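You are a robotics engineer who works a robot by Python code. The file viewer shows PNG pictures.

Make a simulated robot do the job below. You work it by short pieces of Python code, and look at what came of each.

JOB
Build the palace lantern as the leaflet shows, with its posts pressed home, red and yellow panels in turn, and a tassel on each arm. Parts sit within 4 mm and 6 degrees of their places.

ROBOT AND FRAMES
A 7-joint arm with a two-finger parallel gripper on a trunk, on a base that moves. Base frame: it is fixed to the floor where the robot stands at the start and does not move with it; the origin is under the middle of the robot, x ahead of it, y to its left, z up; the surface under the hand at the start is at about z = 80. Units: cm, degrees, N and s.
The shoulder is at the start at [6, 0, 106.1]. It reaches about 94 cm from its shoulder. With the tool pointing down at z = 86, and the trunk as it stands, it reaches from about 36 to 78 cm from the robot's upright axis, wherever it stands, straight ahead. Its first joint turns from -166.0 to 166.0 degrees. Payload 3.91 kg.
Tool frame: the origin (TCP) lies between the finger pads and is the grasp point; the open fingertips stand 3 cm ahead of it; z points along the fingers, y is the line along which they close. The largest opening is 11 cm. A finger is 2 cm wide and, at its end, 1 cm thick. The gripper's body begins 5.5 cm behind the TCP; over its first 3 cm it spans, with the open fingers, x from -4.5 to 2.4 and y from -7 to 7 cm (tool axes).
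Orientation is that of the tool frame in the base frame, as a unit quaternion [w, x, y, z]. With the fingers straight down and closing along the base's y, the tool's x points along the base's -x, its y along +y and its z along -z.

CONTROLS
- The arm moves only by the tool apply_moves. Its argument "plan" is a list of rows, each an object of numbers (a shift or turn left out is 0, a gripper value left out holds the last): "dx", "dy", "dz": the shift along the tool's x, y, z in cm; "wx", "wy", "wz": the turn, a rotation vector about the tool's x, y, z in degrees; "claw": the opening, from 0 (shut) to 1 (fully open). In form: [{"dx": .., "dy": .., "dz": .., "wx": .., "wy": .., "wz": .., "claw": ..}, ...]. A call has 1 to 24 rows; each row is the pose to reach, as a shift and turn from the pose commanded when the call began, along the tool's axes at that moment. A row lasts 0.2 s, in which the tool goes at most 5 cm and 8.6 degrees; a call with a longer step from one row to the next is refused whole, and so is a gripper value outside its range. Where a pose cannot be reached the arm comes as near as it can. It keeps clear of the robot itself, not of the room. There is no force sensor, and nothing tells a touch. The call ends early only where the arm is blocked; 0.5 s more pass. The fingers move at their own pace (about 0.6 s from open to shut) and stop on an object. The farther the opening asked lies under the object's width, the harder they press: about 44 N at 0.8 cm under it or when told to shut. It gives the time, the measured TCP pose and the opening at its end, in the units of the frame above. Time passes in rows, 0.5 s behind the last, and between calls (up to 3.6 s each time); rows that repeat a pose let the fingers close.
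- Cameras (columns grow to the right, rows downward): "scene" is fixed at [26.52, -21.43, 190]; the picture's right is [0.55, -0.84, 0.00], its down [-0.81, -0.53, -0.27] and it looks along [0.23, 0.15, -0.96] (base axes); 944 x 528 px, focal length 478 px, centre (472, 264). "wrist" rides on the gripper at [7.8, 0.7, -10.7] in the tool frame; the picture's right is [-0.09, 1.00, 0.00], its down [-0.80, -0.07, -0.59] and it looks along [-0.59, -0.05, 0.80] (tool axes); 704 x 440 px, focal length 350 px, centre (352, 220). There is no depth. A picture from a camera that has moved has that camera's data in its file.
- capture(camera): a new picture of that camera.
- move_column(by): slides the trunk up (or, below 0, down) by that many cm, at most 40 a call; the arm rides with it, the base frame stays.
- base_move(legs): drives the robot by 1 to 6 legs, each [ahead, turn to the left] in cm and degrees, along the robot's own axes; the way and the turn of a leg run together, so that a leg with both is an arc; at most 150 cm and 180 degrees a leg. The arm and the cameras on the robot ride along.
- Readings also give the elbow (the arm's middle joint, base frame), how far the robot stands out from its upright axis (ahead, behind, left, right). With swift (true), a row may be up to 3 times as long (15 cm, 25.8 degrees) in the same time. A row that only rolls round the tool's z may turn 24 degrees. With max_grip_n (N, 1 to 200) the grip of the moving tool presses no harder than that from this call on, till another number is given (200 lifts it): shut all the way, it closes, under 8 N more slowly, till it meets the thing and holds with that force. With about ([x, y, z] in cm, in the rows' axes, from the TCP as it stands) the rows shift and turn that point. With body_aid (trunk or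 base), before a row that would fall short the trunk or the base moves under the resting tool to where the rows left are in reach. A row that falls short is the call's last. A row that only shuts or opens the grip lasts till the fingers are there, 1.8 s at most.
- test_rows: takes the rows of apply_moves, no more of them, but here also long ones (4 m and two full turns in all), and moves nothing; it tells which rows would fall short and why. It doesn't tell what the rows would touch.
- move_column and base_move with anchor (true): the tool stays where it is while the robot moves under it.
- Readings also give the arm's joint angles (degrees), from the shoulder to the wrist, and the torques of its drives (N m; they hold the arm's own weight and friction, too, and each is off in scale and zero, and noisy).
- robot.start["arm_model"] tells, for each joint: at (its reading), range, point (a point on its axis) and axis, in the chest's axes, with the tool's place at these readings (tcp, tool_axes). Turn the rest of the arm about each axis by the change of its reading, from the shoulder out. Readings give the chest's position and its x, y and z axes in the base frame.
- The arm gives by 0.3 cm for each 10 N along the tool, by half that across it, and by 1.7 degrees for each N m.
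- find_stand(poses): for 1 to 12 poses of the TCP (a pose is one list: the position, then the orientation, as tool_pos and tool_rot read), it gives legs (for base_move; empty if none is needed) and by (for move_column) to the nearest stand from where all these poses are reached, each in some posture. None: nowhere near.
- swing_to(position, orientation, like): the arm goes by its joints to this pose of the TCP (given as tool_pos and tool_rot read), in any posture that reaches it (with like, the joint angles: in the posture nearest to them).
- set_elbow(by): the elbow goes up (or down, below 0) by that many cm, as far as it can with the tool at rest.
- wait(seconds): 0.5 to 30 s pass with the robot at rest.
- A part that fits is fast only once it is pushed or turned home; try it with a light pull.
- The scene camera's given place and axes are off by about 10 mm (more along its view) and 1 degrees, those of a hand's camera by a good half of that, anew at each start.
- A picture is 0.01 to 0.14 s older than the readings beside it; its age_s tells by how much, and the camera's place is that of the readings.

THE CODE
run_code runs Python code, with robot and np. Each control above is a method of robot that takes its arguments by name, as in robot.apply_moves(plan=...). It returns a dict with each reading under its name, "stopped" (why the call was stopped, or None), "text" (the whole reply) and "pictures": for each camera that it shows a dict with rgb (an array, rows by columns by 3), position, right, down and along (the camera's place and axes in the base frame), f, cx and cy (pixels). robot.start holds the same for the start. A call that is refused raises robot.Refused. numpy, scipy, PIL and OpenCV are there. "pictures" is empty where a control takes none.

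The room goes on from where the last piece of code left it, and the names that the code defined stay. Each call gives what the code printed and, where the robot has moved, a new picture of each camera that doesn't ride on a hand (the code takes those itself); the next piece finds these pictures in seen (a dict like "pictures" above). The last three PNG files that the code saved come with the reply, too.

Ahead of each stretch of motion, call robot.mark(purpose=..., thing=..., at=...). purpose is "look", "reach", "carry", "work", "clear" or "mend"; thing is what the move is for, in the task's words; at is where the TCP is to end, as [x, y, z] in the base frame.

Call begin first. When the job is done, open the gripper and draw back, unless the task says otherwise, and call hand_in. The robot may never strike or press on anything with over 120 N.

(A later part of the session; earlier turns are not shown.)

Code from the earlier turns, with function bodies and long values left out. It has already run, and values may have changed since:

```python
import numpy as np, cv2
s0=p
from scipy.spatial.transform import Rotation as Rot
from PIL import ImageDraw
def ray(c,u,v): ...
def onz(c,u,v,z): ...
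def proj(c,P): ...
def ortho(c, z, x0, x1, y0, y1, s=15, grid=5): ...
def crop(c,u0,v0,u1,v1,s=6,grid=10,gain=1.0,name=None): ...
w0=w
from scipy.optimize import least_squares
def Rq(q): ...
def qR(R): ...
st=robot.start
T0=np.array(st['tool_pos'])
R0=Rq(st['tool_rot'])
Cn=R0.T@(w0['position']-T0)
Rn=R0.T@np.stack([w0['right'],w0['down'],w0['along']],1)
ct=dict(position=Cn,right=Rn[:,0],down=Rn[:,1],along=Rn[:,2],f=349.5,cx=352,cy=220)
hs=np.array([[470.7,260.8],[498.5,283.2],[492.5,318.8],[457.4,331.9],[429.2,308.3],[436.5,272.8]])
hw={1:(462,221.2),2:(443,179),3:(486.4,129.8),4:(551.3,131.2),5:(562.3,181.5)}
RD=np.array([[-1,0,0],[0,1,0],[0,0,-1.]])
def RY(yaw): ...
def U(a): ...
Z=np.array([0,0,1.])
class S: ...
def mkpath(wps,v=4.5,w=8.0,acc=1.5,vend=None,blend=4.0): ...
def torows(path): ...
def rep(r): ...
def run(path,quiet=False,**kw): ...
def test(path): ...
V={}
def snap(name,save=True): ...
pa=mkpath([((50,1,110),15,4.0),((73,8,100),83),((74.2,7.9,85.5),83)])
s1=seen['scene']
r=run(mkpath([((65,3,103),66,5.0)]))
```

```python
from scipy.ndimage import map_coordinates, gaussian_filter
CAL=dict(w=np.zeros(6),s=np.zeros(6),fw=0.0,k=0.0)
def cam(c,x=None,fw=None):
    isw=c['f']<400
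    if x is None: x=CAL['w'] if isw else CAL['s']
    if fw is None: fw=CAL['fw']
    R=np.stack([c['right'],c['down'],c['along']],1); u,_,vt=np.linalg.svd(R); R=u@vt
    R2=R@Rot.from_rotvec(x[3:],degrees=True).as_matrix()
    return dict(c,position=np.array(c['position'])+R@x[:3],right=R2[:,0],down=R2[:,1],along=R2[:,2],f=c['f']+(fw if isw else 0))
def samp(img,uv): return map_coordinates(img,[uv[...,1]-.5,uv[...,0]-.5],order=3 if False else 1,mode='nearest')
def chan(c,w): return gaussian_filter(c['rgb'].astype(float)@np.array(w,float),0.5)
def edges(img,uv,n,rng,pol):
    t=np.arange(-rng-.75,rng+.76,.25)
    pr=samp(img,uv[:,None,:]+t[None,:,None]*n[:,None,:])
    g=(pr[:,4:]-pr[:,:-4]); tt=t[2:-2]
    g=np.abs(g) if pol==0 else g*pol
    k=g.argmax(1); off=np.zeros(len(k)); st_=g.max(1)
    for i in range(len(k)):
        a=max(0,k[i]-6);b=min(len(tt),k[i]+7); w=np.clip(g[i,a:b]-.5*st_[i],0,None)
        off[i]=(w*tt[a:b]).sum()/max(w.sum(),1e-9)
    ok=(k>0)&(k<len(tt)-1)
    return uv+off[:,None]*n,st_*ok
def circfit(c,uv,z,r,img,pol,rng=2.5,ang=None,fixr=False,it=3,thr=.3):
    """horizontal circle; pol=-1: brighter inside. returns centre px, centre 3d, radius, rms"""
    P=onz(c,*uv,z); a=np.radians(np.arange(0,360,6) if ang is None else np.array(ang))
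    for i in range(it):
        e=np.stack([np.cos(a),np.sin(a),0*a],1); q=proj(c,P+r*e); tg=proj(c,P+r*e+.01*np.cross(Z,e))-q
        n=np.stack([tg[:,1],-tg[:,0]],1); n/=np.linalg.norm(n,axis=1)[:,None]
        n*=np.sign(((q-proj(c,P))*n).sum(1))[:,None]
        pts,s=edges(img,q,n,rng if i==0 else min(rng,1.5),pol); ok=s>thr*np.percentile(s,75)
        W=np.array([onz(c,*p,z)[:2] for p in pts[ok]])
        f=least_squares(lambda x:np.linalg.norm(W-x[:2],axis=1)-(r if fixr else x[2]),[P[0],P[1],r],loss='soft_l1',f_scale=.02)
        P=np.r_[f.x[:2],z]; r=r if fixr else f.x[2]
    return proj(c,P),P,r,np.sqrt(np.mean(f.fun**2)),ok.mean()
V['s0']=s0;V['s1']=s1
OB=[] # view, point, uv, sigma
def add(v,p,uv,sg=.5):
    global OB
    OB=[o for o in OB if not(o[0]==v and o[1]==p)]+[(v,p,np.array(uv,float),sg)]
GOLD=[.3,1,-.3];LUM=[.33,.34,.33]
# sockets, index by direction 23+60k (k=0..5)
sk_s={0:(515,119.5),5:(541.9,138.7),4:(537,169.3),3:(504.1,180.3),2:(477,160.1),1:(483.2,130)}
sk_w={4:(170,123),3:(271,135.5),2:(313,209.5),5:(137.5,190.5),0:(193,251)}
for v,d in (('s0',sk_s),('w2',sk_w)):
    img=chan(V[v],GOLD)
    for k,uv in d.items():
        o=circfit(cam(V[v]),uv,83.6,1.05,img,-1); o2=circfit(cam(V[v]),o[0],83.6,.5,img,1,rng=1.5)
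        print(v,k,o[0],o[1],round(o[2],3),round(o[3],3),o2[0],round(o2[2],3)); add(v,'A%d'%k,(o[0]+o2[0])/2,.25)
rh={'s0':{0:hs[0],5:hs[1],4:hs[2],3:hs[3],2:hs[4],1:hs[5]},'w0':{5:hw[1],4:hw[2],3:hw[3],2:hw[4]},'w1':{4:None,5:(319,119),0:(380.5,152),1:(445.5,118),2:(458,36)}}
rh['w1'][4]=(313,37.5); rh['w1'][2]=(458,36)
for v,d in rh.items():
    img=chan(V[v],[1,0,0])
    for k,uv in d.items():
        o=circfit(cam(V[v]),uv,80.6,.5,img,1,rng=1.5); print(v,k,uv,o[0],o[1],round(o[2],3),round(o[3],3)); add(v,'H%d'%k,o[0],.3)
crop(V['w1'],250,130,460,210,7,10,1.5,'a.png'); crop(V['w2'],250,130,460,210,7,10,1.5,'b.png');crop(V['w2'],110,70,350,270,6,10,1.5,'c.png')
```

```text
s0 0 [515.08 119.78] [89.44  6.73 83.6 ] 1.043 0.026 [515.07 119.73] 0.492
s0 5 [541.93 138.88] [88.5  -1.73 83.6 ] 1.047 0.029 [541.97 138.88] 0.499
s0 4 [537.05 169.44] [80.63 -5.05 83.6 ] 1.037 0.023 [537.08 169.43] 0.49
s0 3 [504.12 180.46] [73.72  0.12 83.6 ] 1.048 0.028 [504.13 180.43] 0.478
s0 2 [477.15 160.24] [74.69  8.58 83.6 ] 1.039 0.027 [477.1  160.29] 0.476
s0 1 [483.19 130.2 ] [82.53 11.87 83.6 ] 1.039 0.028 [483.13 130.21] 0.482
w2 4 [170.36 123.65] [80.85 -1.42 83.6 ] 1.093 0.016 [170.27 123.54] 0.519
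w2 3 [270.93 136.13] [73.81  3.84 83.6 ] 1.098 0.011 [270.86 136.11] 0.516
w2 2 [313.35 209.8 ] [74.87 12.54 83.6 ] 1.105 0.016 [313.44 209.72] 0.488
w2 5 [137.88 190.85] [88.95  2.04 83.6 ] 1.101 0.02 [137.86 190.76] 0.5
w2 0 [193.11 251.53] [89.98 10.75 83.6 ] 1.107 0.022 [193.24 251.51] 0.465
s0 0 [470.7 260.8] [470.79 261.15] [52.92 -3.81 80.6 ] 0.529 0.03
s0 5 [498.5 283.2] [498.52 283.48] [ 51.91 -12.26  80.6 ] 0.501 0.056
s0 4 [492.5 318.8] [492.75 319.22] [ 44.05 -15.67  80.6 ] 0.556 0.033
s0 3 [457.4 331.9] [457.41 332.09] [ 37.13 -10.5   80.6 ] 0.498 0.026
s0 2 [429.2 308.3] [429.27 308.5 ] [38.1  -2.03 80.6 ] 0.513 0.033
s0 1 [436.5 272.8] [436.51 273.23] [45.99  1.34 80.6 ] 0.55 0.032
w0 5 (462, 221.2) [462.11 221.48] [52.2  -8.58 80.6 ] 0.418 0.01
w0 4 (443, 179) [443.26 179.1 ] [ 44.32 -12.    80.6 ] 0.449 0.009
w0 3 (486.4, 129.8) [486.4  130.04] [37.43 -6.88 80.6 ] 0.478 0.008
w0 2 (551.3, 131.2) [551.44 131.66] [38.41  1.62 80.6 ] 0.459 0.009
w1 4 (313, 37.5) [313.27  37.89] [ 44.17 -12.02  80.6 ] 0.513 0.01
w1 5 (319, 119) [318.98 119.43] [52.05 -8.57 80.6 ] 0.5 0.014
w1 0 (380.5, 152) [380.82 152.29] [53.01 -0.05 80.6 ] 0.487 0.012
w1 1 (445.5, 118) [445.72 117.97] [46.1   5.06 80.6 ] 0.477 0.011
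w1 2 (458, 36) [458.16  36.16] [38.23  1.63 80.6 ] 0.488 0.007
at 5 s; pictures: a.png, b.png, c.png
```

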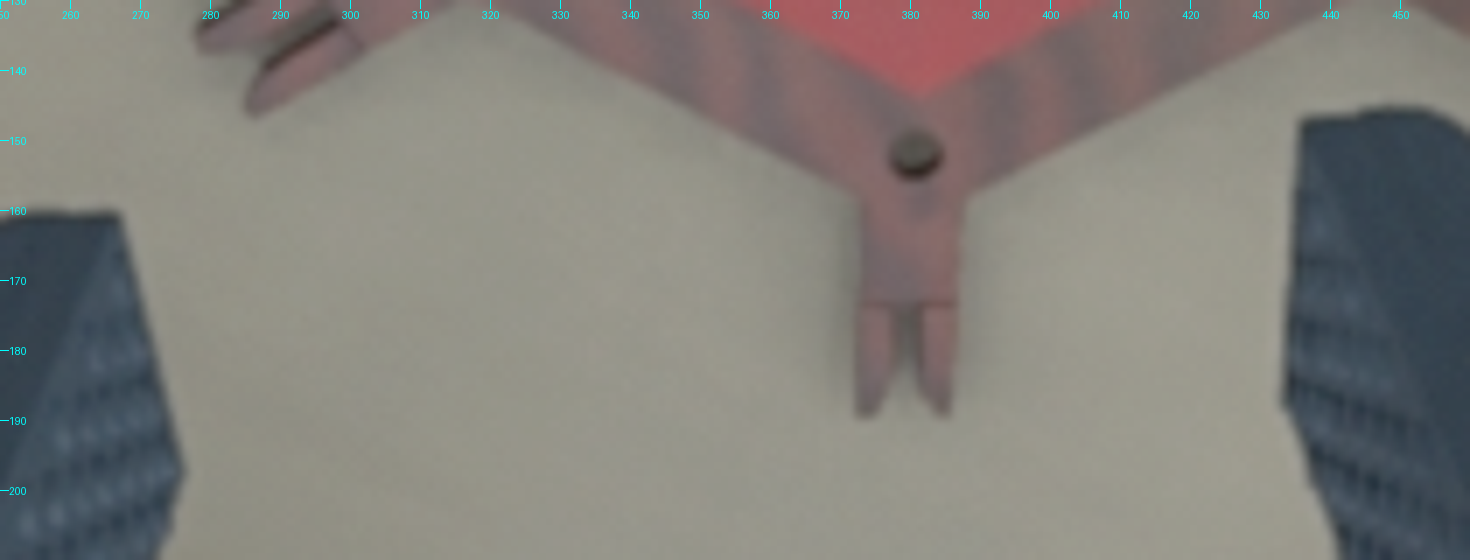

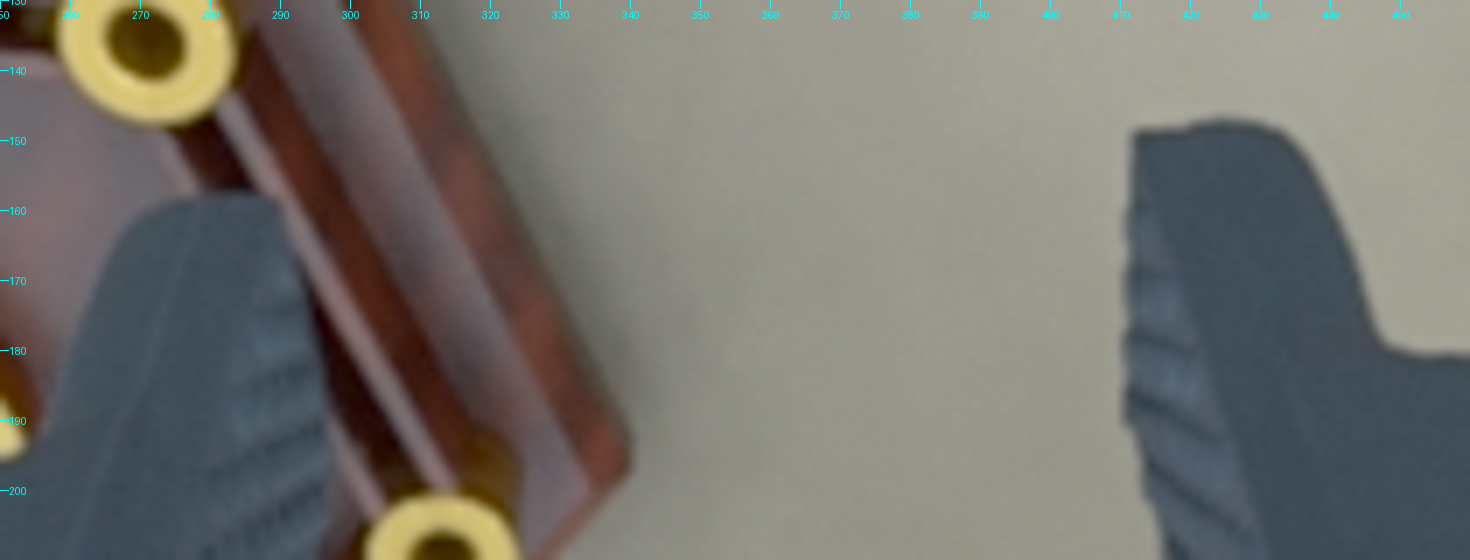

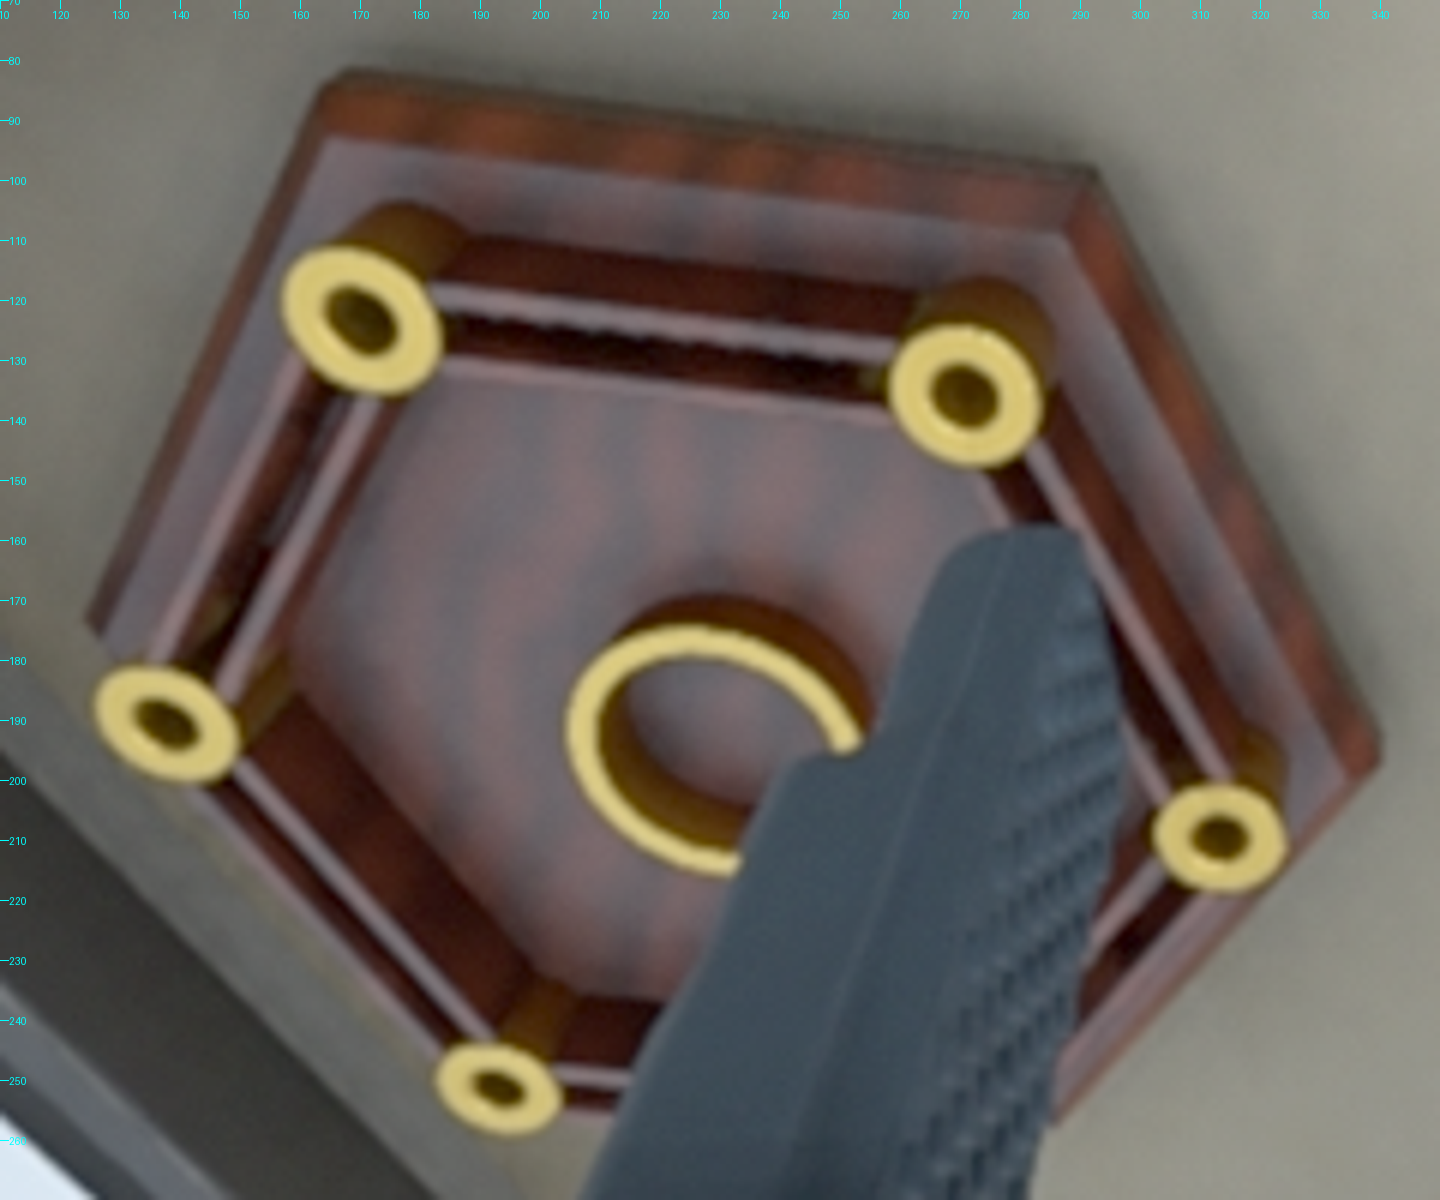

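```python
add('w0','pr_nr',(660.5,112.7),.7);add('w1','pr_nr',(569,70),.7);add('s0','pr_nr',(382.8,285.4),.7)
add('w0','pr_fr',(613,198.5),.7);add('w2','pr_fr',(569.7,71.5),1.);add('s0','pr_fr',(417.4,246.8),.7)
add('w0','prb_nr',(648,107),.7);add('w1','prb_nr',(559,65.3),.7)
for n,a,b in [('tip_nr',(680.3,167.2),(365.6,252.3)),('tip_mr',(627,210),(379.7,237.6)),('tip_fr',(581.5,246),(394,222.3)),('tip_ml',(660,231),(365,224.7))]:
    add('w1',n,a,.7);add('s0',n,b,.7)
add('w0','flame',(149.6,158),.7);add('s0','flame',(611.6,452.8),.8)
FT=[(10.98,1,-1,(221.2,163.2)),(10.98,-1,-1,(233.7,200.3)),(10.98,1,1,(484.3,143.5)),(10.98,-1,1,(478.4,182.5)),
    (7,1,-1,(267.2,160)),(7,-1,-1,(276.5,197.3)),(7,1,1,(435.6,146.7)),(7,-1,1,(433,186.5)),(5,1,-1,(290,158)),(5,1,1,(411.7,148.6))]
HEX={'A':np.array([81.5,7.,83.6,23.]),'H':np.array([45.2,-3.5,80.6,23.])}
PT={}
def tri(obs):
    A=np.zeros((3,3));b=np.zeros(3)
    for c,uv in obs:
        d=ray(c,*uv);M=np.eye(3)-np.outer(d,d);A+=M;b+=M@c['position']
    return np.linalg.solve(A,b)
def ishex(n): return n[:-1] in HEX and n[-1].isdigit()
def BA(verbose=True,sgv=(.015,.05)):
    names=sorted({o[1] for o in OB if not ishex(o[1])})
    names=[n for n in names if sum(o[1]==n for o in OB)>1]
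    hk=list(HEX); wv=sorted({o[0] for o in OB if V[o[0]]['f']<400})
    x0=np.r_[CAL['w'],CAL['s'],CAL['fw'],CAL.get('R',8.5),CAL.get('ft',[3,1,0]),np.concatenate([HEX[k] for k in hk]),np.zeros(6*len(wv))]
    n0=17+4*len(hk); n1=len(x0)
    x0=np.r_[x0,np.concatenate([tri([(cam(V[o[0]]),o[2]) for o in OB if o[1]==n]) for n in names])]
    obs=[o for o in OB if ishex(o[1]) or o[1] in names]
    def f(x):
        C={v:cam(V[v],x[:6]+x[n0+6*wv.index(v):n0+6*wv.index(v)+6] if v in wv else x[6:12],x[12]) for v in {o[0] for o in obs}}
        res=[]
        for v,n,uv,sg in obs:
            if ishex(n):
                h=x[17+4*hk.index(n[:-1]):][:4]; P=h[:3]+x[13]*U(h[3]+60*int(n[-1]))
            else: P=x[n1+3*names.index(n):][:3]
            res.append((proj(C[v],P)-uv)/sg)
        c=cam(ct,x[:6],x[12])
        for op,sx,sy,uv in FT: res.append((proj(c,[sx*x[15],sy*(op/2+x[16]),x[14]])-uv)/.7)
        res+= [x[:3]/.5,x[3:6]/.6,x[6:9]/1.2,x[9:12]/1.2,[x[12]/1.,(x[14]-3)/.08,(x[15]-1)/.05,x[16]/.04],x[n0:n1]/np.tile([sgv[0]]*3+[sgv[1]]*3,len(wv))]
        return np.concatenate(res)
    s=least_squares(f,x0,loss='soft_l1',f_scale=2,x_scale='jac'); x=s.x
    sd=np.sqrt(np.diag(np.linalg.inv(s.jac.T@s.jac)))
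    CAL.update(w=x[:6],s=x[6:12],fw=x[12],R=x[13],ft=x[14:17]); CAL['dv']={v:x[n0+6*i:n0+6*i+6] for i,v in enumerate(wv)}
    for i,k in enumerate(hk): HEX[k]=x[17+4*i:21+4*i]
    for i,n in enumerate(names): PT[n]=x[n1+3*i:n1+3*i+3]
    np.set_printoptions(precision=3)
    print('w',x[:6],sd[:6]);print('s',x[6:12],sd[6:12]);print('fw,R,ft',x[12:17],sd[12:17])
    for i,k in enumerate(hk): print(k,HEX[k],sd[17+4*i:21+4*i])
    r=s.fun[:2*len(obs)].reshape(-1,2); print('rms',np.sqrt((r**2).mean()), 'ft rms',np.sqrt((s.fun[2*len(obs):][:2*len(FT)]**2).mean()))
    if verbose:
        for i,n in enumerate(names): print(n,PT[n],sd[n1+3*i:n1+3*i+3])
    for o,e in zip(obs,r):
        if np.abs(e).max()>2.5: print('  bad',o[0],o[1],e*o[3])
    c=cam(ct); print('cam in tool',c['position'])
BA()
```

```text
w [-0.078  0.188  0.409  0.099  0.28  -0.254] [0.04  0.06  0.123 0.135 0.135 0.1  ]
s [-0.382 -0.424  1.106  0.914 -1.351 -0.337] [0.632 0.551 0.289 0.277 0.319 0.126]
fw,R,ft [-0.221  8.537  2.991  0.948  0.047] [0.888 0.026 0.079 0.013 0.027]
A [81.457  7.402 84.181 23.549] [0.088 0.088 0.164 0.133]
H [45.331 -3.413 80.62  23.872] [0.076 0.065 0.189 0.13 ]
rms 0.2846414783586309 ft rms 0.2947007557851785
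flame [ 33.878 -46.027  89.468] [0.192 0.278 0.435]
pr_fr [48.789 12.141 82.005] [0.084 0.1   0.208]
pr_nr [36.516 13.586 81.911] [0.086 0.179 0.3  ]
prb_nr [36.531 13.626 79.676] [0.095 0.207 0.337]
tip_fr [47.097 14.337 98.318] [0.128 0.279 0.293]
tip_ml [43.386 18.986 98.31 ] [0.093 0.278 0.261]
tip_mr [42.896 14.755 98.369] [0.094 0.289 0.291]
tip_nr [38.719 15.243 98.329] [0.07  0.28  0.277]
cam in tool [  7.364   0.558 -10.463]
at 5 s; pictures: none, as the robot has not moved
```

```python
def onplane(c,uv,P,n):
    d=ray(c,*uv);o=c['position'];return o+d*((P-o)@n)/(d@n)
c=cam(V['w2']);A=HEX['A'];Cc=np.r_[A[:2],0]
for k,uv in [(4,(164,93)),(4,(163.5,85.5)),(4,(169,81)),(2,(334,200)),(2,(340,196)),(2,(340,192))]:
    a=A[3]+60*k;P=onplane(c,uv,Cc,U(a+90));print(k,uv,(P-Cc)@U(a),P[2])
def overlay(c,polys,u0,v0,u1,v1,s,name,gain=1.4,col='lime'):
    im=crop(c,u0,v0,u1,v1,s,10,gain);d=ImageDraw.Draw(im)
    for p in polys:
        q=(proj(c,np.atleast_2d(p))-[u0,v0])*s
        if len(q)==1: d.ellipse([q[0,0]-2,q[0,1]-2,q[0,0]+2,q[0,1]+2],fill='red')
        else: d.line([tuple(x) for x in q],fill=col)
    im.save(name)
def circ(P,r): return np.array([np.array(P)+r*U(a) for a in np.arange(0,361,10)])
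def hexa(C,r,z,a0): return np.array([np.r_[C[:2],z]+r*U(a0+60*k) for k in range(7)])
pol=[hexa(A,10.3,82,A[3]),hexa(A,10.9,80,A[3])]
for k in range(6):
    P=Cc+8.5*U(A[3]+60*k); pol+=[circ(P+Z*84.18,1.05),circ(P+Z*82,1.05)]
for d in (-.7,-.4,.4,.7): pol.append(hexa(A,8.5+d/.866,83.8,A[3]))
pol+=[circ(Cc+Z*83.2,2.3),circ(Cc+Z*83.2,1.9),circ(Cc+Z*82,1.9)]
overlay(c,pol,110,70,350,270,6,'a.png')
# wall / window frame
for uv in [(25,85),(190,277)]: print(onz(c,*uv,80))
```

```text
4 (164, 93) 10.665287477363258 82.11194346241005
4 (163.5, 85.5) 11.151925516978514 81.44761648618815
4 (169, 81) 11.206718320260803 80.19805975070213
2 (334, 200) 10.547564384058534 81.9336016337143
2 (340, 196) 11.172612438608043 81.009759323931
2 (340, 192) 11.153454107134987 80.18895065462304
[92.143 -9.819 80.   ]
[96.887 16.051 80.   ]
at 5 s; pictures: a.png
```

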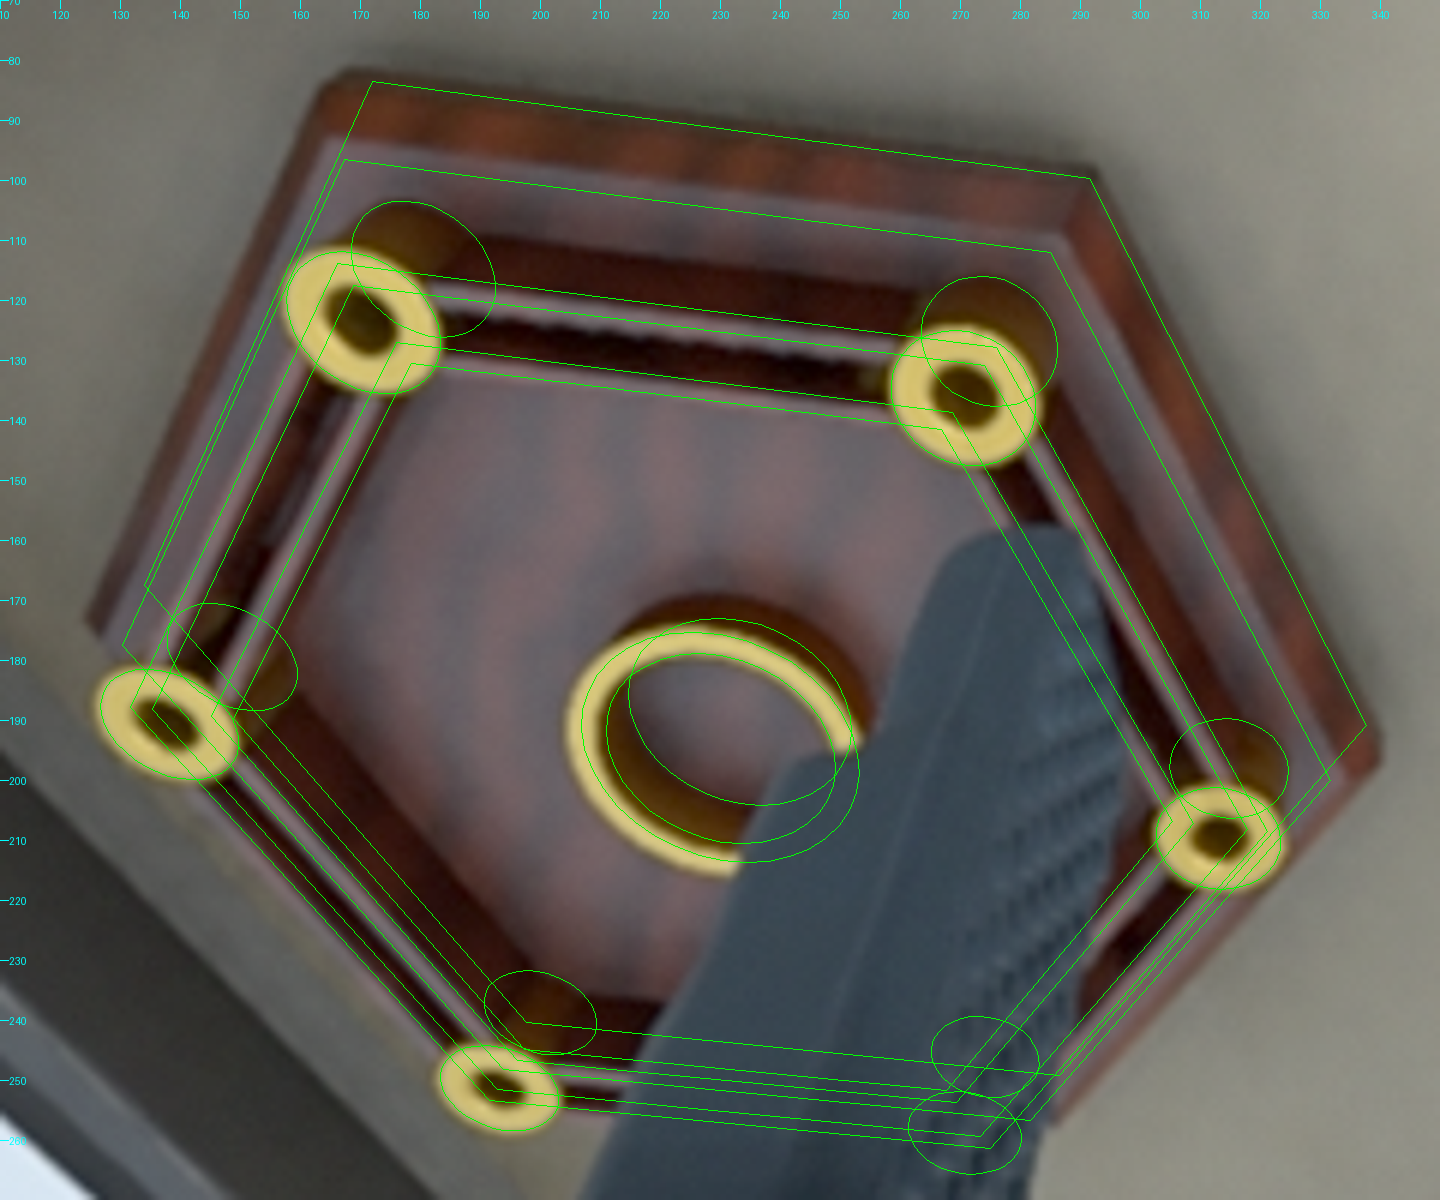

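```python
A=HEX['A']; g=np.r_[A[:2],85.7]+7.39*U(A[3]+150)
print(g)
r=run(mkpath([(g+[0,0,7],83.5,3.4),(g,83.5,3.4)],vend=.6,blend=3))
c=snap('w3')
```

```text
[74.114  8.232 85.7  ]
t 7.0 pos [74.23, 8.24, 85.74] err [0.116 0.008 0.04 ] rot err [ 0.162 -0.009  0.176] open 3.48 stopped None
   q [-5.4, 64.5, 3.5, 53.3, -3.4, 62.3, -75.1] tq [-0.56, -38.2, 0.57, -9.92, -0.01, 0.01, 0.03] elbow [41.62, 3.83, 119.25] chest [-0.11, -0.06, 106.15]
at 7 s; pictures: scene, w3.png
```

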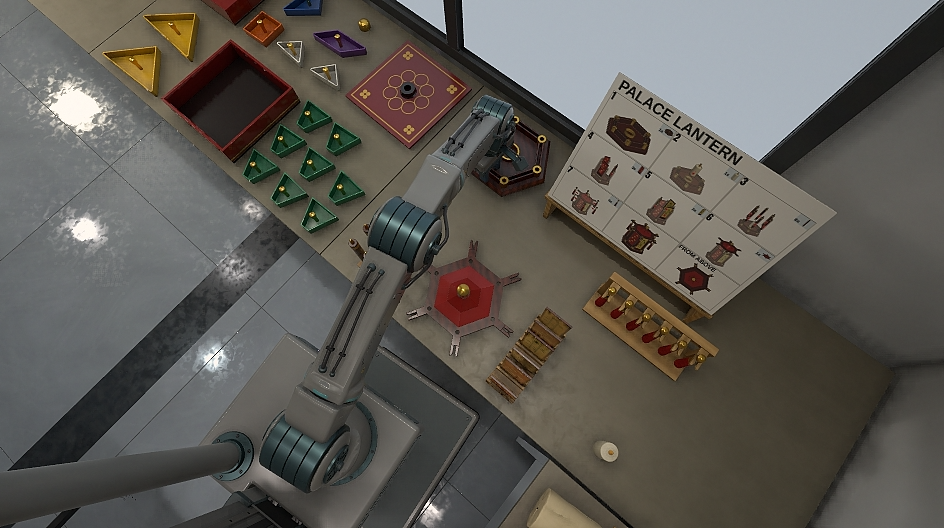

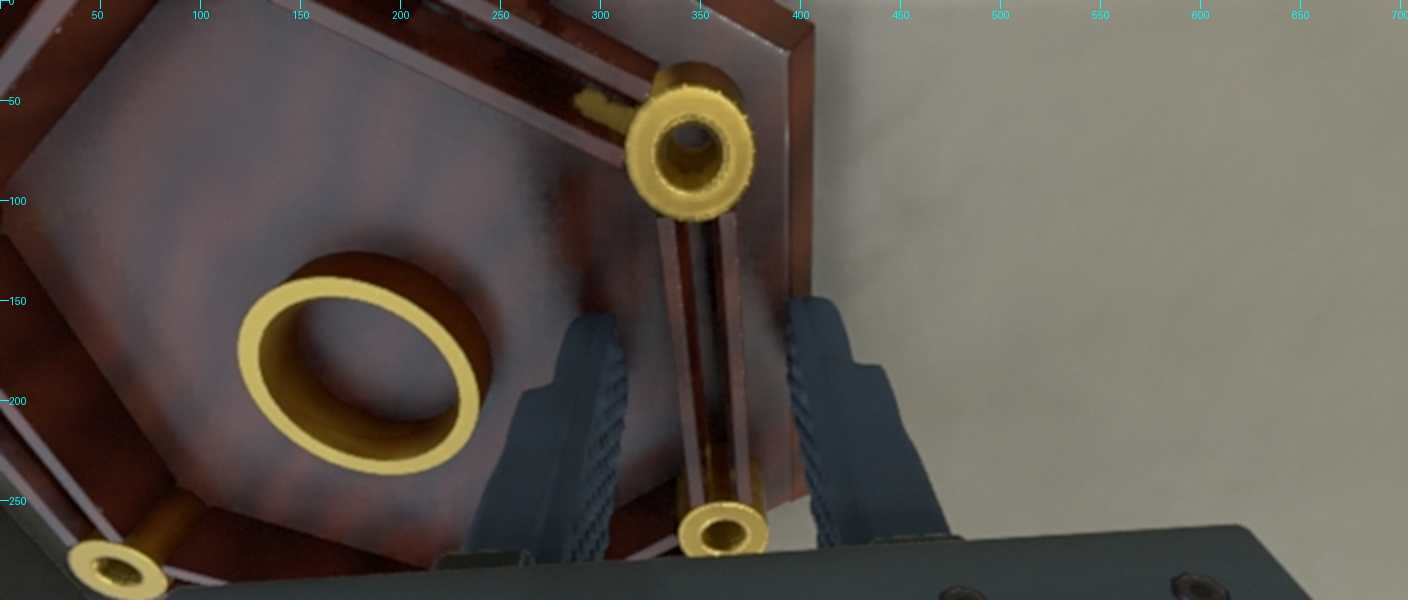

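```python
def sockobs(v,key,ks,angs=None,pr=True):
    c=cam(V[v]);img=chan(V[v],[0,1,0]);h=HEX[key];out={}
    for k in ks:
        P=h[:3]+CAL['R']*U(h[3]+60*k)
        o=circfit(c,proj(c,P),h[2],1.08,img,-1,rng=3,ang=None if not angs or k not in angs else angs[k])
        if pr: print(v,k,o[0],'d',(o[1]-P)[:2],'r %.3f rms %.3f ok %.2f'%o[2:])
        add(v,key+str(k),o[0],.3); out[k]=o[1]
    return out
sockobs('w3','A',[3,2,1],{2:np.arange(150,380,6),1:np.arange(150,380,6)})
FT+=[(3.48,1,-1,(307,157)),(3.48,1,1,(394,149.6))][:0]
BA(False)
c=cam(V['w3']);A=HEX['A'];Cc=np.r_[A[:2],0]
for z in (83.2,83.4,83.6):
    o=circfit(c,proj(c,Cc+Z*z),z,2.4,chan(V['w3'],[0,1,0]),-1,rng=6);o2=circfit(c,proj(c,Cc+Z*z),z,2.0,chan(V['w3'],[0,1,0]),1,rng=6);print(o[1:],o2[1:])
crop(V['w3'],300,20,420,290,5,10,1.5,'a.png')
for uv in [(328.5,109),(337,109),(360.5,108),(367.5,107)]: 
    P=onz(c,*uv,84.0)-Cc; print(P@U(A[3]+150),P@U(A[3]+240))
```

```text
w3 3 [345.129  78.474] d [-0.019  0.136] r 1.044 rms 0.014 ok 0.98
w3 2 [361.761 267.925] d [0.008 0.213] r 1.070 rms 0.009 ok 0.90
w3 1 [234.177 329.308] d [-0.071  0.043] r 1.035 rms 0.061 ok 0.59
w [-0.098  0.136  0.35  -0.114  0.361 -0.344] [0.029 0.055 0.122 0.095 0.092 0.091]
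s [-0.442 -0.432  1.176  0.945 -1.332 -0.468] [0.633 0.55  0.274 0.275 0.32  0.109]
fw,R,ft [0.023 8.537 2.991 0.953 0.058] [0.779 0.018 0.079 0.013 0.027]
A [81.447  7.509 84.238 23.64 ] [0.033 0.06  0.131 0.109]
H [45.384 -3.378 80.685 24.006] [0.059 0.056 0.151 0.116]
rms 0.6134693445221423 ft rms 0.35070730044659565
  bad w3 A2 [ 0.185 -1.321]
cam in tool [  7.442   0.545 -10.48 ]
(array([81.673,  7.652, 83.2  ]), np.float64(2.5034159452939932), np.float64(0.0063822764618969696), np.float64(1.0)) (array([81.673,  7.648, 83.2  ]), np.float64(2.098012324018688), np.float64(0.0034334431742222174), np.float64(1.0))
(array([81.536,  7.55 , 83.4  ]), np.float64(2.464722562294102), np.float64(0.006282956937706649), np.float64(1.0)) (array([81.536,  7.547, 83.4  ]), np.float64(2.065586243888169), np.float64(0.0033795482763085043), np.float64(1.0))
(array([81.4  ,  7.449, 83.6  ]), np.float64(2.4260283164311574), np.float64(0.006184676156888994), np.float64(1.0)) (array([81.4  ,  7.445, 83.6  ]), np.float64(2.0331600128604053), np.float64(0.003326767096979668), np.float64(1.0))
6.7213598228468285 3.2319812784968303
7.018038481807232 3.2074232142092916
7.840887784074687 3.174713946467539
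8.086872473055724 3.1896387421326957
at 7 s; pictures: a.png
```

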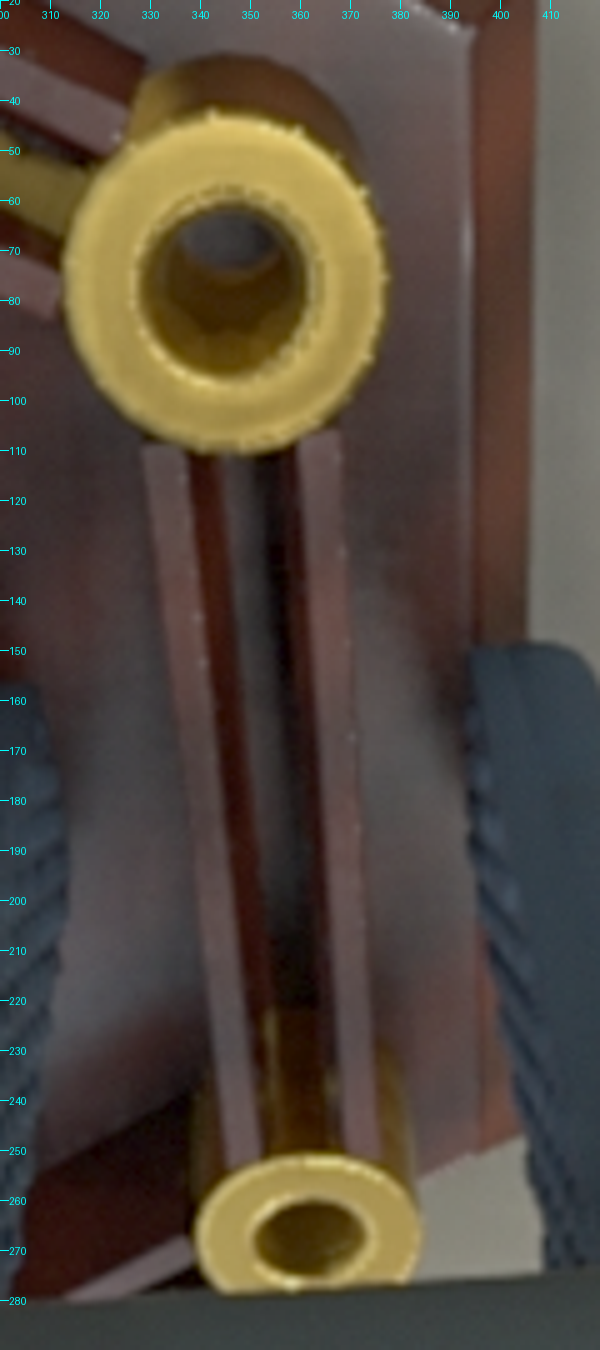

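```python
robot.mark(purpose='carry',thing='lantern base',at=[59.65,11.05,85.7])
r=run([(S.p,S.yaw,0.0)],max_grip_n=30)
if 1.0<r['opening']<1.7:
    r=run(mkpath([((59.65,11.05,85.75),83.5)],v=2.2,acc=.7))
    snap('w4')
```

```text
t 8.0 pos [74.0, 8.46, 85.65] err [-0.114  0.228 -0.05 ] rot err [0.009 0.162 0.014] open 1.33 stopped None
   q [-5.4, 64.5, 3.5, 53.3, -3.4, 62.4, -75.0] tq [-0.23, -39.24, 0.26, -10.67, -0.18, -0.56, 0.04] elbow [41.62, 3.83, 119.25] chest [-0.16, -0.06, 106.15]
t 10.5 pos [59.99, 10.98, 85.68] err [ 0.34 -0.07 -0.07] rot err [ 0.076 -0.085 -0.147] open 1.34 stopped None
   q [-10.0, 44.7, 2.0, 95.1, -2.1, 40.0, -70.3] tq [-1.42, -28.86, 1.65, -3.85, 0.4, 1.21, -0.08] elbow [34.95, 5.54, 130.46] chest [0.11, 0.01, 106.13]
at 10 s; pictures: scene, w4.png
```

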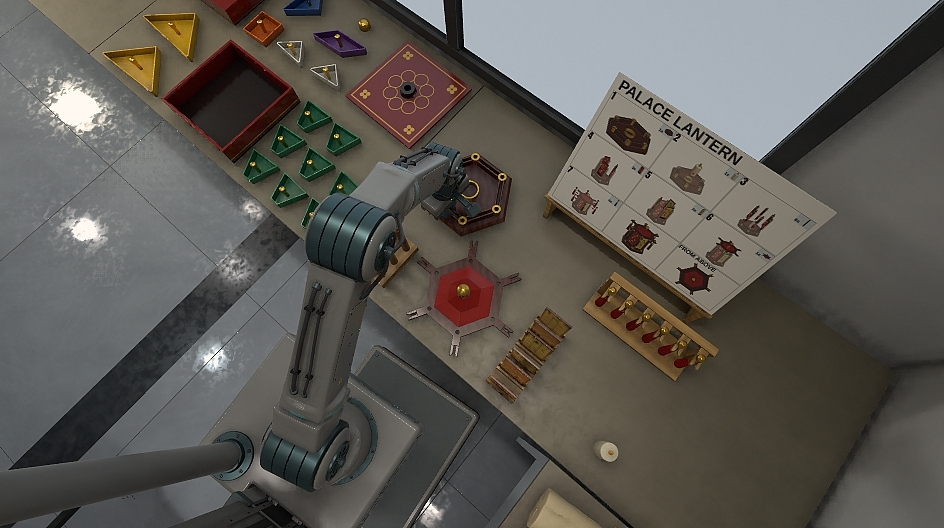

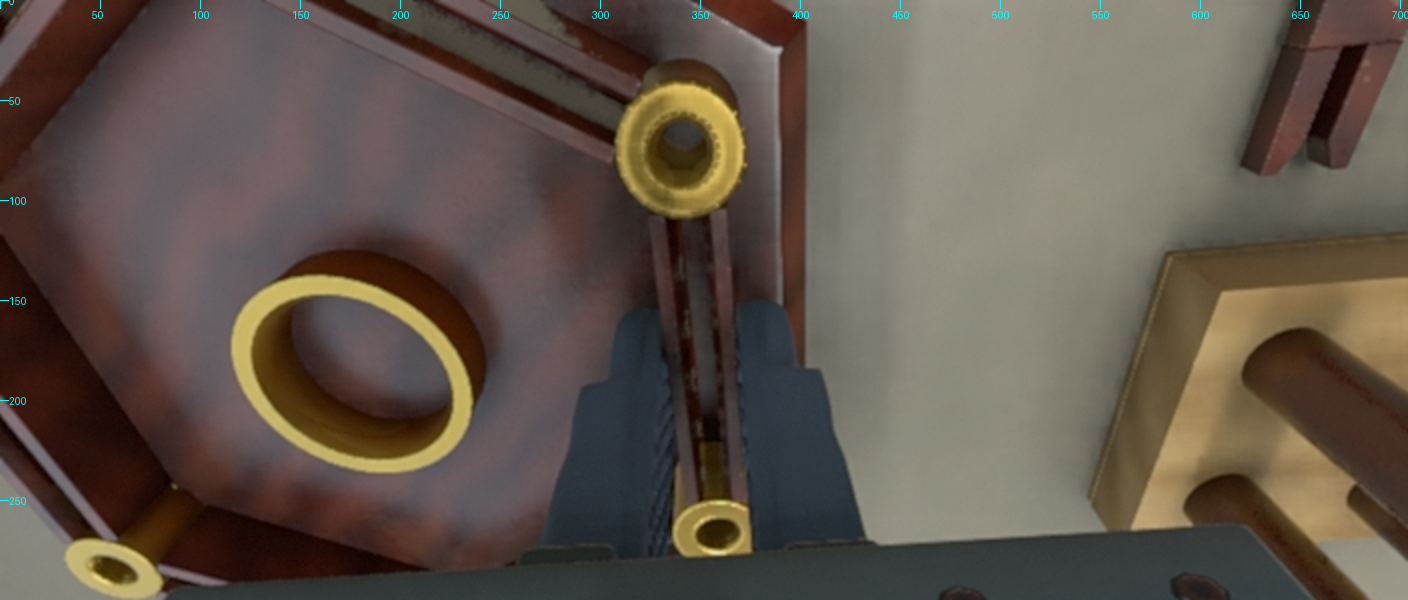

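```python
OB=[o for o in OB if not(o[0]=='w3' and o[1]=='A1')]
robot.mark(purpose='clear',thing='lantern base',at=[59.65,11.05,95.7])
r=run([(S.p,S.yaw,3.4/11)])
r=robot.move_column(by=10); S.last=r; S.p=S.p+[0,0,10]; rep(r); print(r['trunk travel left (down, up)'])
snap('w5')
pa=mkpath([((57,0,106),80),((38,-36,106),65),((33.9,-46,100),60,6.5)],blend=8)
print(len(pa)); test(pa)
```

```text
t 11.0 pos [59.65, 11.14, 85.74] err [ 0.    0.09 -0.01] rot err [ 0.076 -0.085  0.014] open 3.44 stopped None
   q [-10.2, 44.5, 2.0, 95.6, -2.1, 39.7, -70.1] tq [-0.14, -30.91, 0.39, -7.19, -0.04, -0.01, -0.04] elbow [34.9, 5.3, 130.9] chest [0.0, 0.03, 106.16]
t 12.8 pos [59.67, 11.14, 95.76] err [0.02 0.09 0.01] rot err [ 0.076 -0.085 -0.147] open 3.44 stopped None
   q [-10.5, 44.3, 1.7, 95.6, -1.7, 40.0, -70.5] tq [-0.24, -31.26, 0.43, -7.11, -0.05, 0.1, 0.01] elbow [34.75, 5.15, 140.67] chest [0.03, 0.14, 116.02]
[-60.6, 0.4]
18
every row is in reach
at 13 s; pictures: scene, w5.png
```

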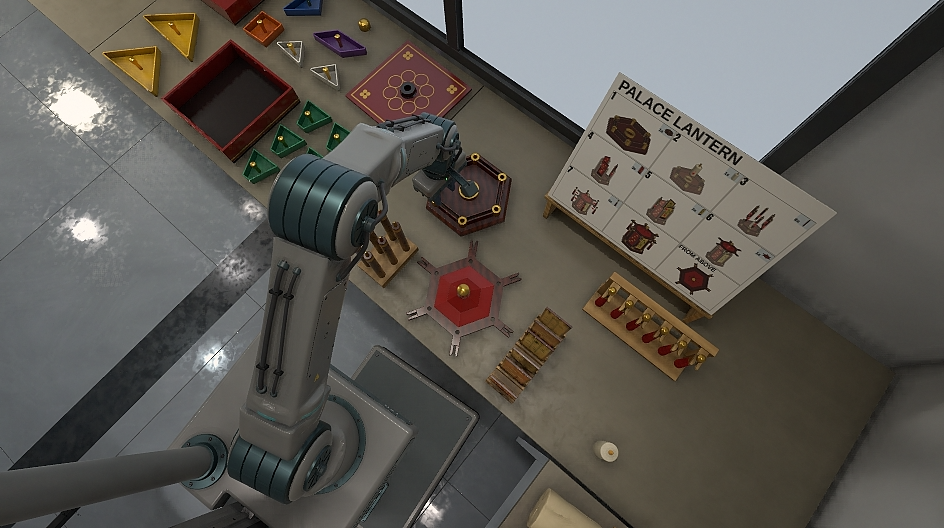

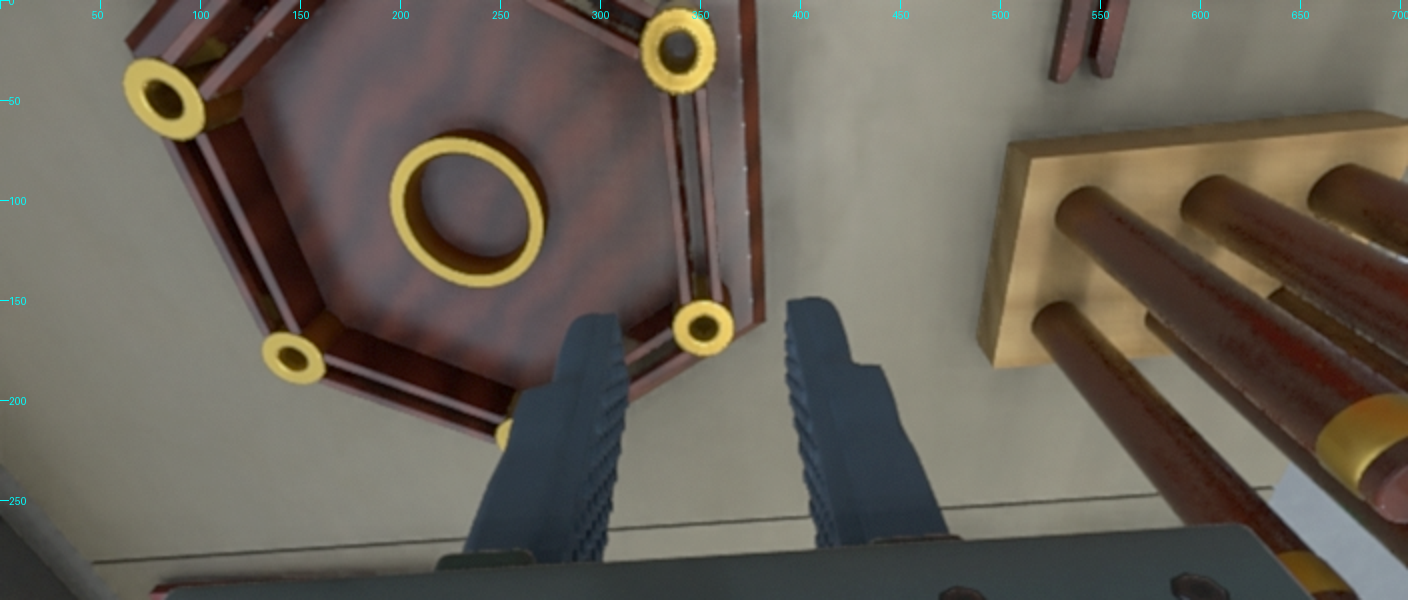

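```python
robot.mark(purpose='reach',thing='candle',at=[33.9,-46,87.5])
r=run(pa)
snap('w6')
```

```text
t 16.9 pos [33.72, -45.89, 99.92] err [-0.18  0.11 -0.08] rot err [-0.015  0.256  0.158] open 6.5 stopped None
   q [52.7, 39.3, -8.2, 97.4, 7.2, 43.9, -124.4] tq [-0.71, -29.96, -0.61, -7.36, -0.09, -0.05, 0.06] elbow [21.89, -21.42, 143.0] chest [0.03, 0.05, 116.19]
at 17 s; pictures: scene, w6.png
```

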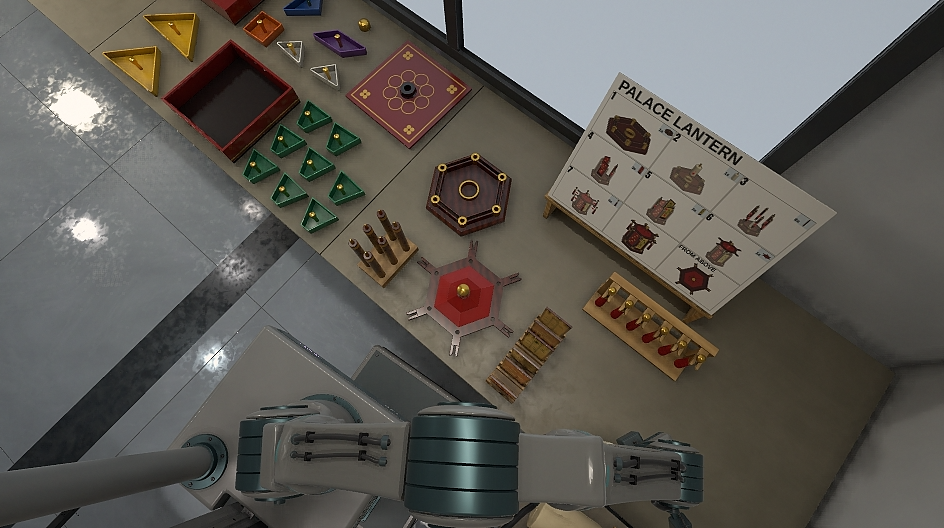

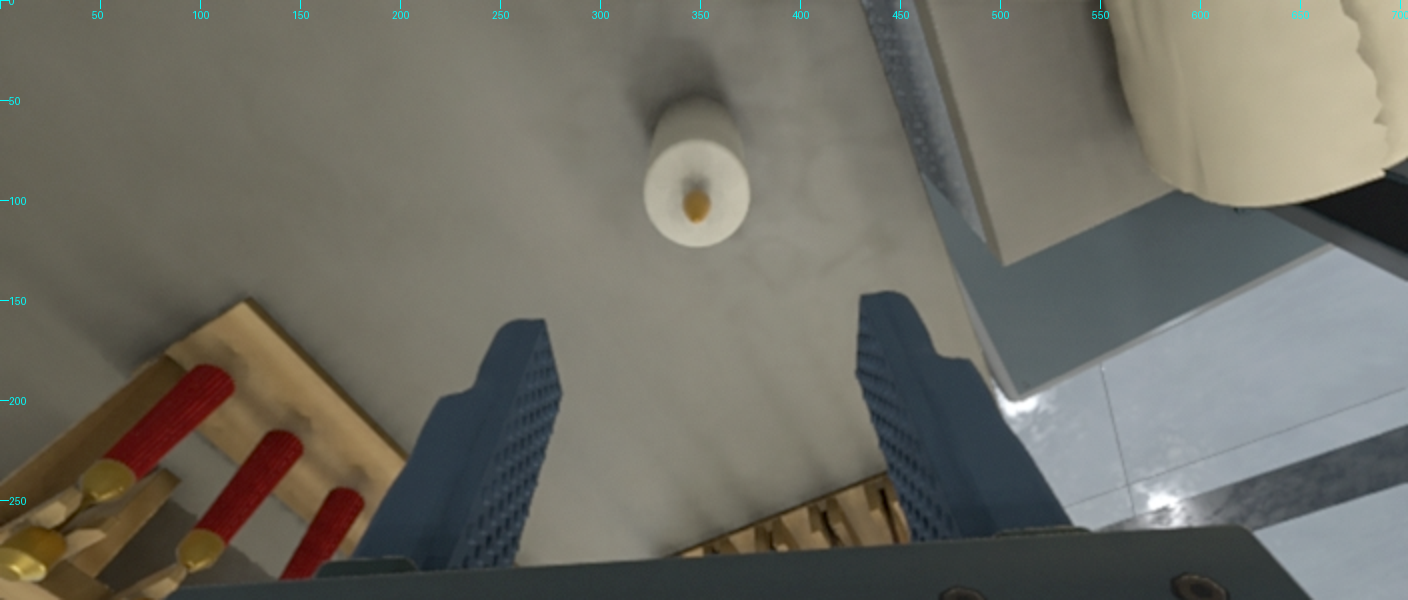

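```python
def tpose(c):
    R=np.stack([c['right'],c['down'],c['along']],1); u,_,vt=np.linalg.svd(R); R=u@vt
    u,_,vt=np.linalg.svd(Rn); Rt=R@(u@vt).T
    return c['position']-Rt@Cn,Rt
for v in V:
    if v[0]=='w':
        p,R=tpose(V[v]); print(v,'cap-cmd',p-V[v]['cp'],Rot.from_matrix(R@V[v]['cR'].T).as_rotvec(degrees=True),'last-cmd',V[v]['tp']-V[v]['cp'],V[v]['age_s'])
V['s6']=seen['scene']
HEX['B']=np.array([66.98,10.35,84.24,23.6])
sockobs('s6','B',range(6)); sockobs('w5','B',[0,2,3,5])
for v,uv in (('w0',(159.5,147.2)),('w6',(348,96.5)),('s6',(609.3,452))):
    o=circfit(cam(V[v]),uv,87,1.8,chan(V[v],LUM),-1,rng=2.5);print(v,o);add(v,'ctop',o[0],.3)
add('w6','flame',(348,109.5),1.)
BA()
```

```text
w0 cap-cmd [-0. -0.  0.] [0. 0. 0.] last-cmd [0. 0. 0.] 0.038
w1 cap-cmd [-0.021  0.172 -0.027] [ 0.035 -0.009 -0.009] last-cmd [-0.01 -0.01 -0.03] 0.04
w2 cap-cmd [ 0.054  0.049 -0.164] [0.157 0.034 0.034] last-cmd [ 0.   -0.01 -0.03] 0.035
w3 cap-cmd [ 0.1    0.191 -0.021] [0.148 0.012 0.053] last-cmd [0.116 0.008 0.04 ] 0.037
w4 cap-cmd [ 0.289 -0.071 -0.1  ] [ 0.095 -0.266 -0.125] last-cmd [ 0.34 -0.07 -0.07] 0.04
w5 cap-cmd [-0.051  0.134 -0.074] [ 0.099 -0.109  0.035] last-cmd [0.02 0.09 0.01] 0.028
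w6 cap-cmd [-0.058  0.042  0.023] [-0.014  0.205  0.228] last-cmd [-0.18  0.11 -0.08] 0.045
s6 0 [475.178 157.015] d [ 0.258 -0.315] r 1.025 rms 0.028 ok 1.00
s6 1 [442.355 167.618] d [ 0.322 -0.312] r 1.019 rms 0.029 ok 1.00
s6 2 [435.315 199.217] d [ 0.344 -0.311] r 1.036 rms 0.025 ok 1.00
s6 3 [462.364 220.706] d [ 0.32  -0.325] r 1.048 rms 0.030 ok 1.00
s6 4 [496.291 209.108] d [ 0.324 -0.29 ] r 1.027 rms 0.028 ok 1.00
s6 5 [502.132 176.998] d [ 0.305 -0.288] r 1.030 rms 0.028 ok 1.00
w5 0 [146.774 179.495] d [ 0.277 -0.308] r 1.050 rms 0.016 ok 1.00
w5 2 [351.728 164.343] d [ 0.28  -0.317] r 1.049 rms 0.013 ok 1.00
w5 3 [343.976  30.446] d [ 0.06 -0.07] r 1.033 rms 0.037 ok 0.40
w5 5 [82.467 50.221] d [ 0.286 -0.31 ] r 1.044 rms 0.010 ok 1.00
w0 (array([159.839, 147.814]), array([ 33.962, -46.041,  87.   ]), np.float64(1.7767209207277619), np.float64(0.01963790263691709), np.float64(0.9666666666666667))
w6 (array([348.511,  98.007]), array([ 33.906, -46.184,  87.   ]), np.float64(1.749409727999455), np.float64(0.005388026059206764), np.float64(1.0))
s6 (array([610.866, 451.972]), array([ 34.291, -46.383,  87.   ]), np.float64(1.7281149846857795), np.float64(0.1335093416104588), np.float64(0.48333333333333334))
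w [-0.117  0.145  0.312 -0.121  0.411 -0.23 ] [0.025 0.054 0.123 0.089 0.08  0.076]
s [-0.67   0.225  1.198  1.266 -1.263 -0.218] [0.549 0.397 0.174 0.195 0.28  0.08 ]
fw,R,ft [-1.135  8.528  2.991  0.958  0.081] [0.781 0.016 0.079 0.012 0.027]
A [81.407  7.419 84.413 23.502] [0.033 0.057 0.125 0.101]
H [45.275 -3.342 80.868 23.903] [0.046 0.049 0.148 0.105]
B [67.202 10.04  84.391 22.952] [0.038 0.056 0.132 0.153]
rms 1.3026914362858601 ft rms 0.35241617204224196
ctop [ 33.927 -46.157  86.823] [0.042 0.049 0.136]
flame [ 33.934 -46.185  89.252] [0.064 0.066 0.166]
pr_fr [48.758 12.204 82.237] [0.074 0.105 0.185]
pr_nr [36.456 13.635 82.169] [0.073 0.177 0.275]
prb_nr [36.47  13.677 79.943] [0.08  0.203 0.31 ]
tip_fr [46.981 14.3   98.598] [0.118 0.258 0.269]
tip_ml [43.278 18.942 98.594] [0.084 0.254 0.235]
tip_mr [42.798 14.739 98.614] [0.087 0.27  0.271]
tip_nr [38.629 15.239 98.548] [0.061 0.256 0.254]
  bad s0 flame [2.15  0.289]
  bad w5 B2 [0.216 2.123]
  bad w5 B3 [-2.928 -1.173]
  bad w5 B5 [ 0.811 -0.189]
cam in tool [  7.46    0.527 -10.515]
at 17 s; pictures: none, as the robot has not moved
```

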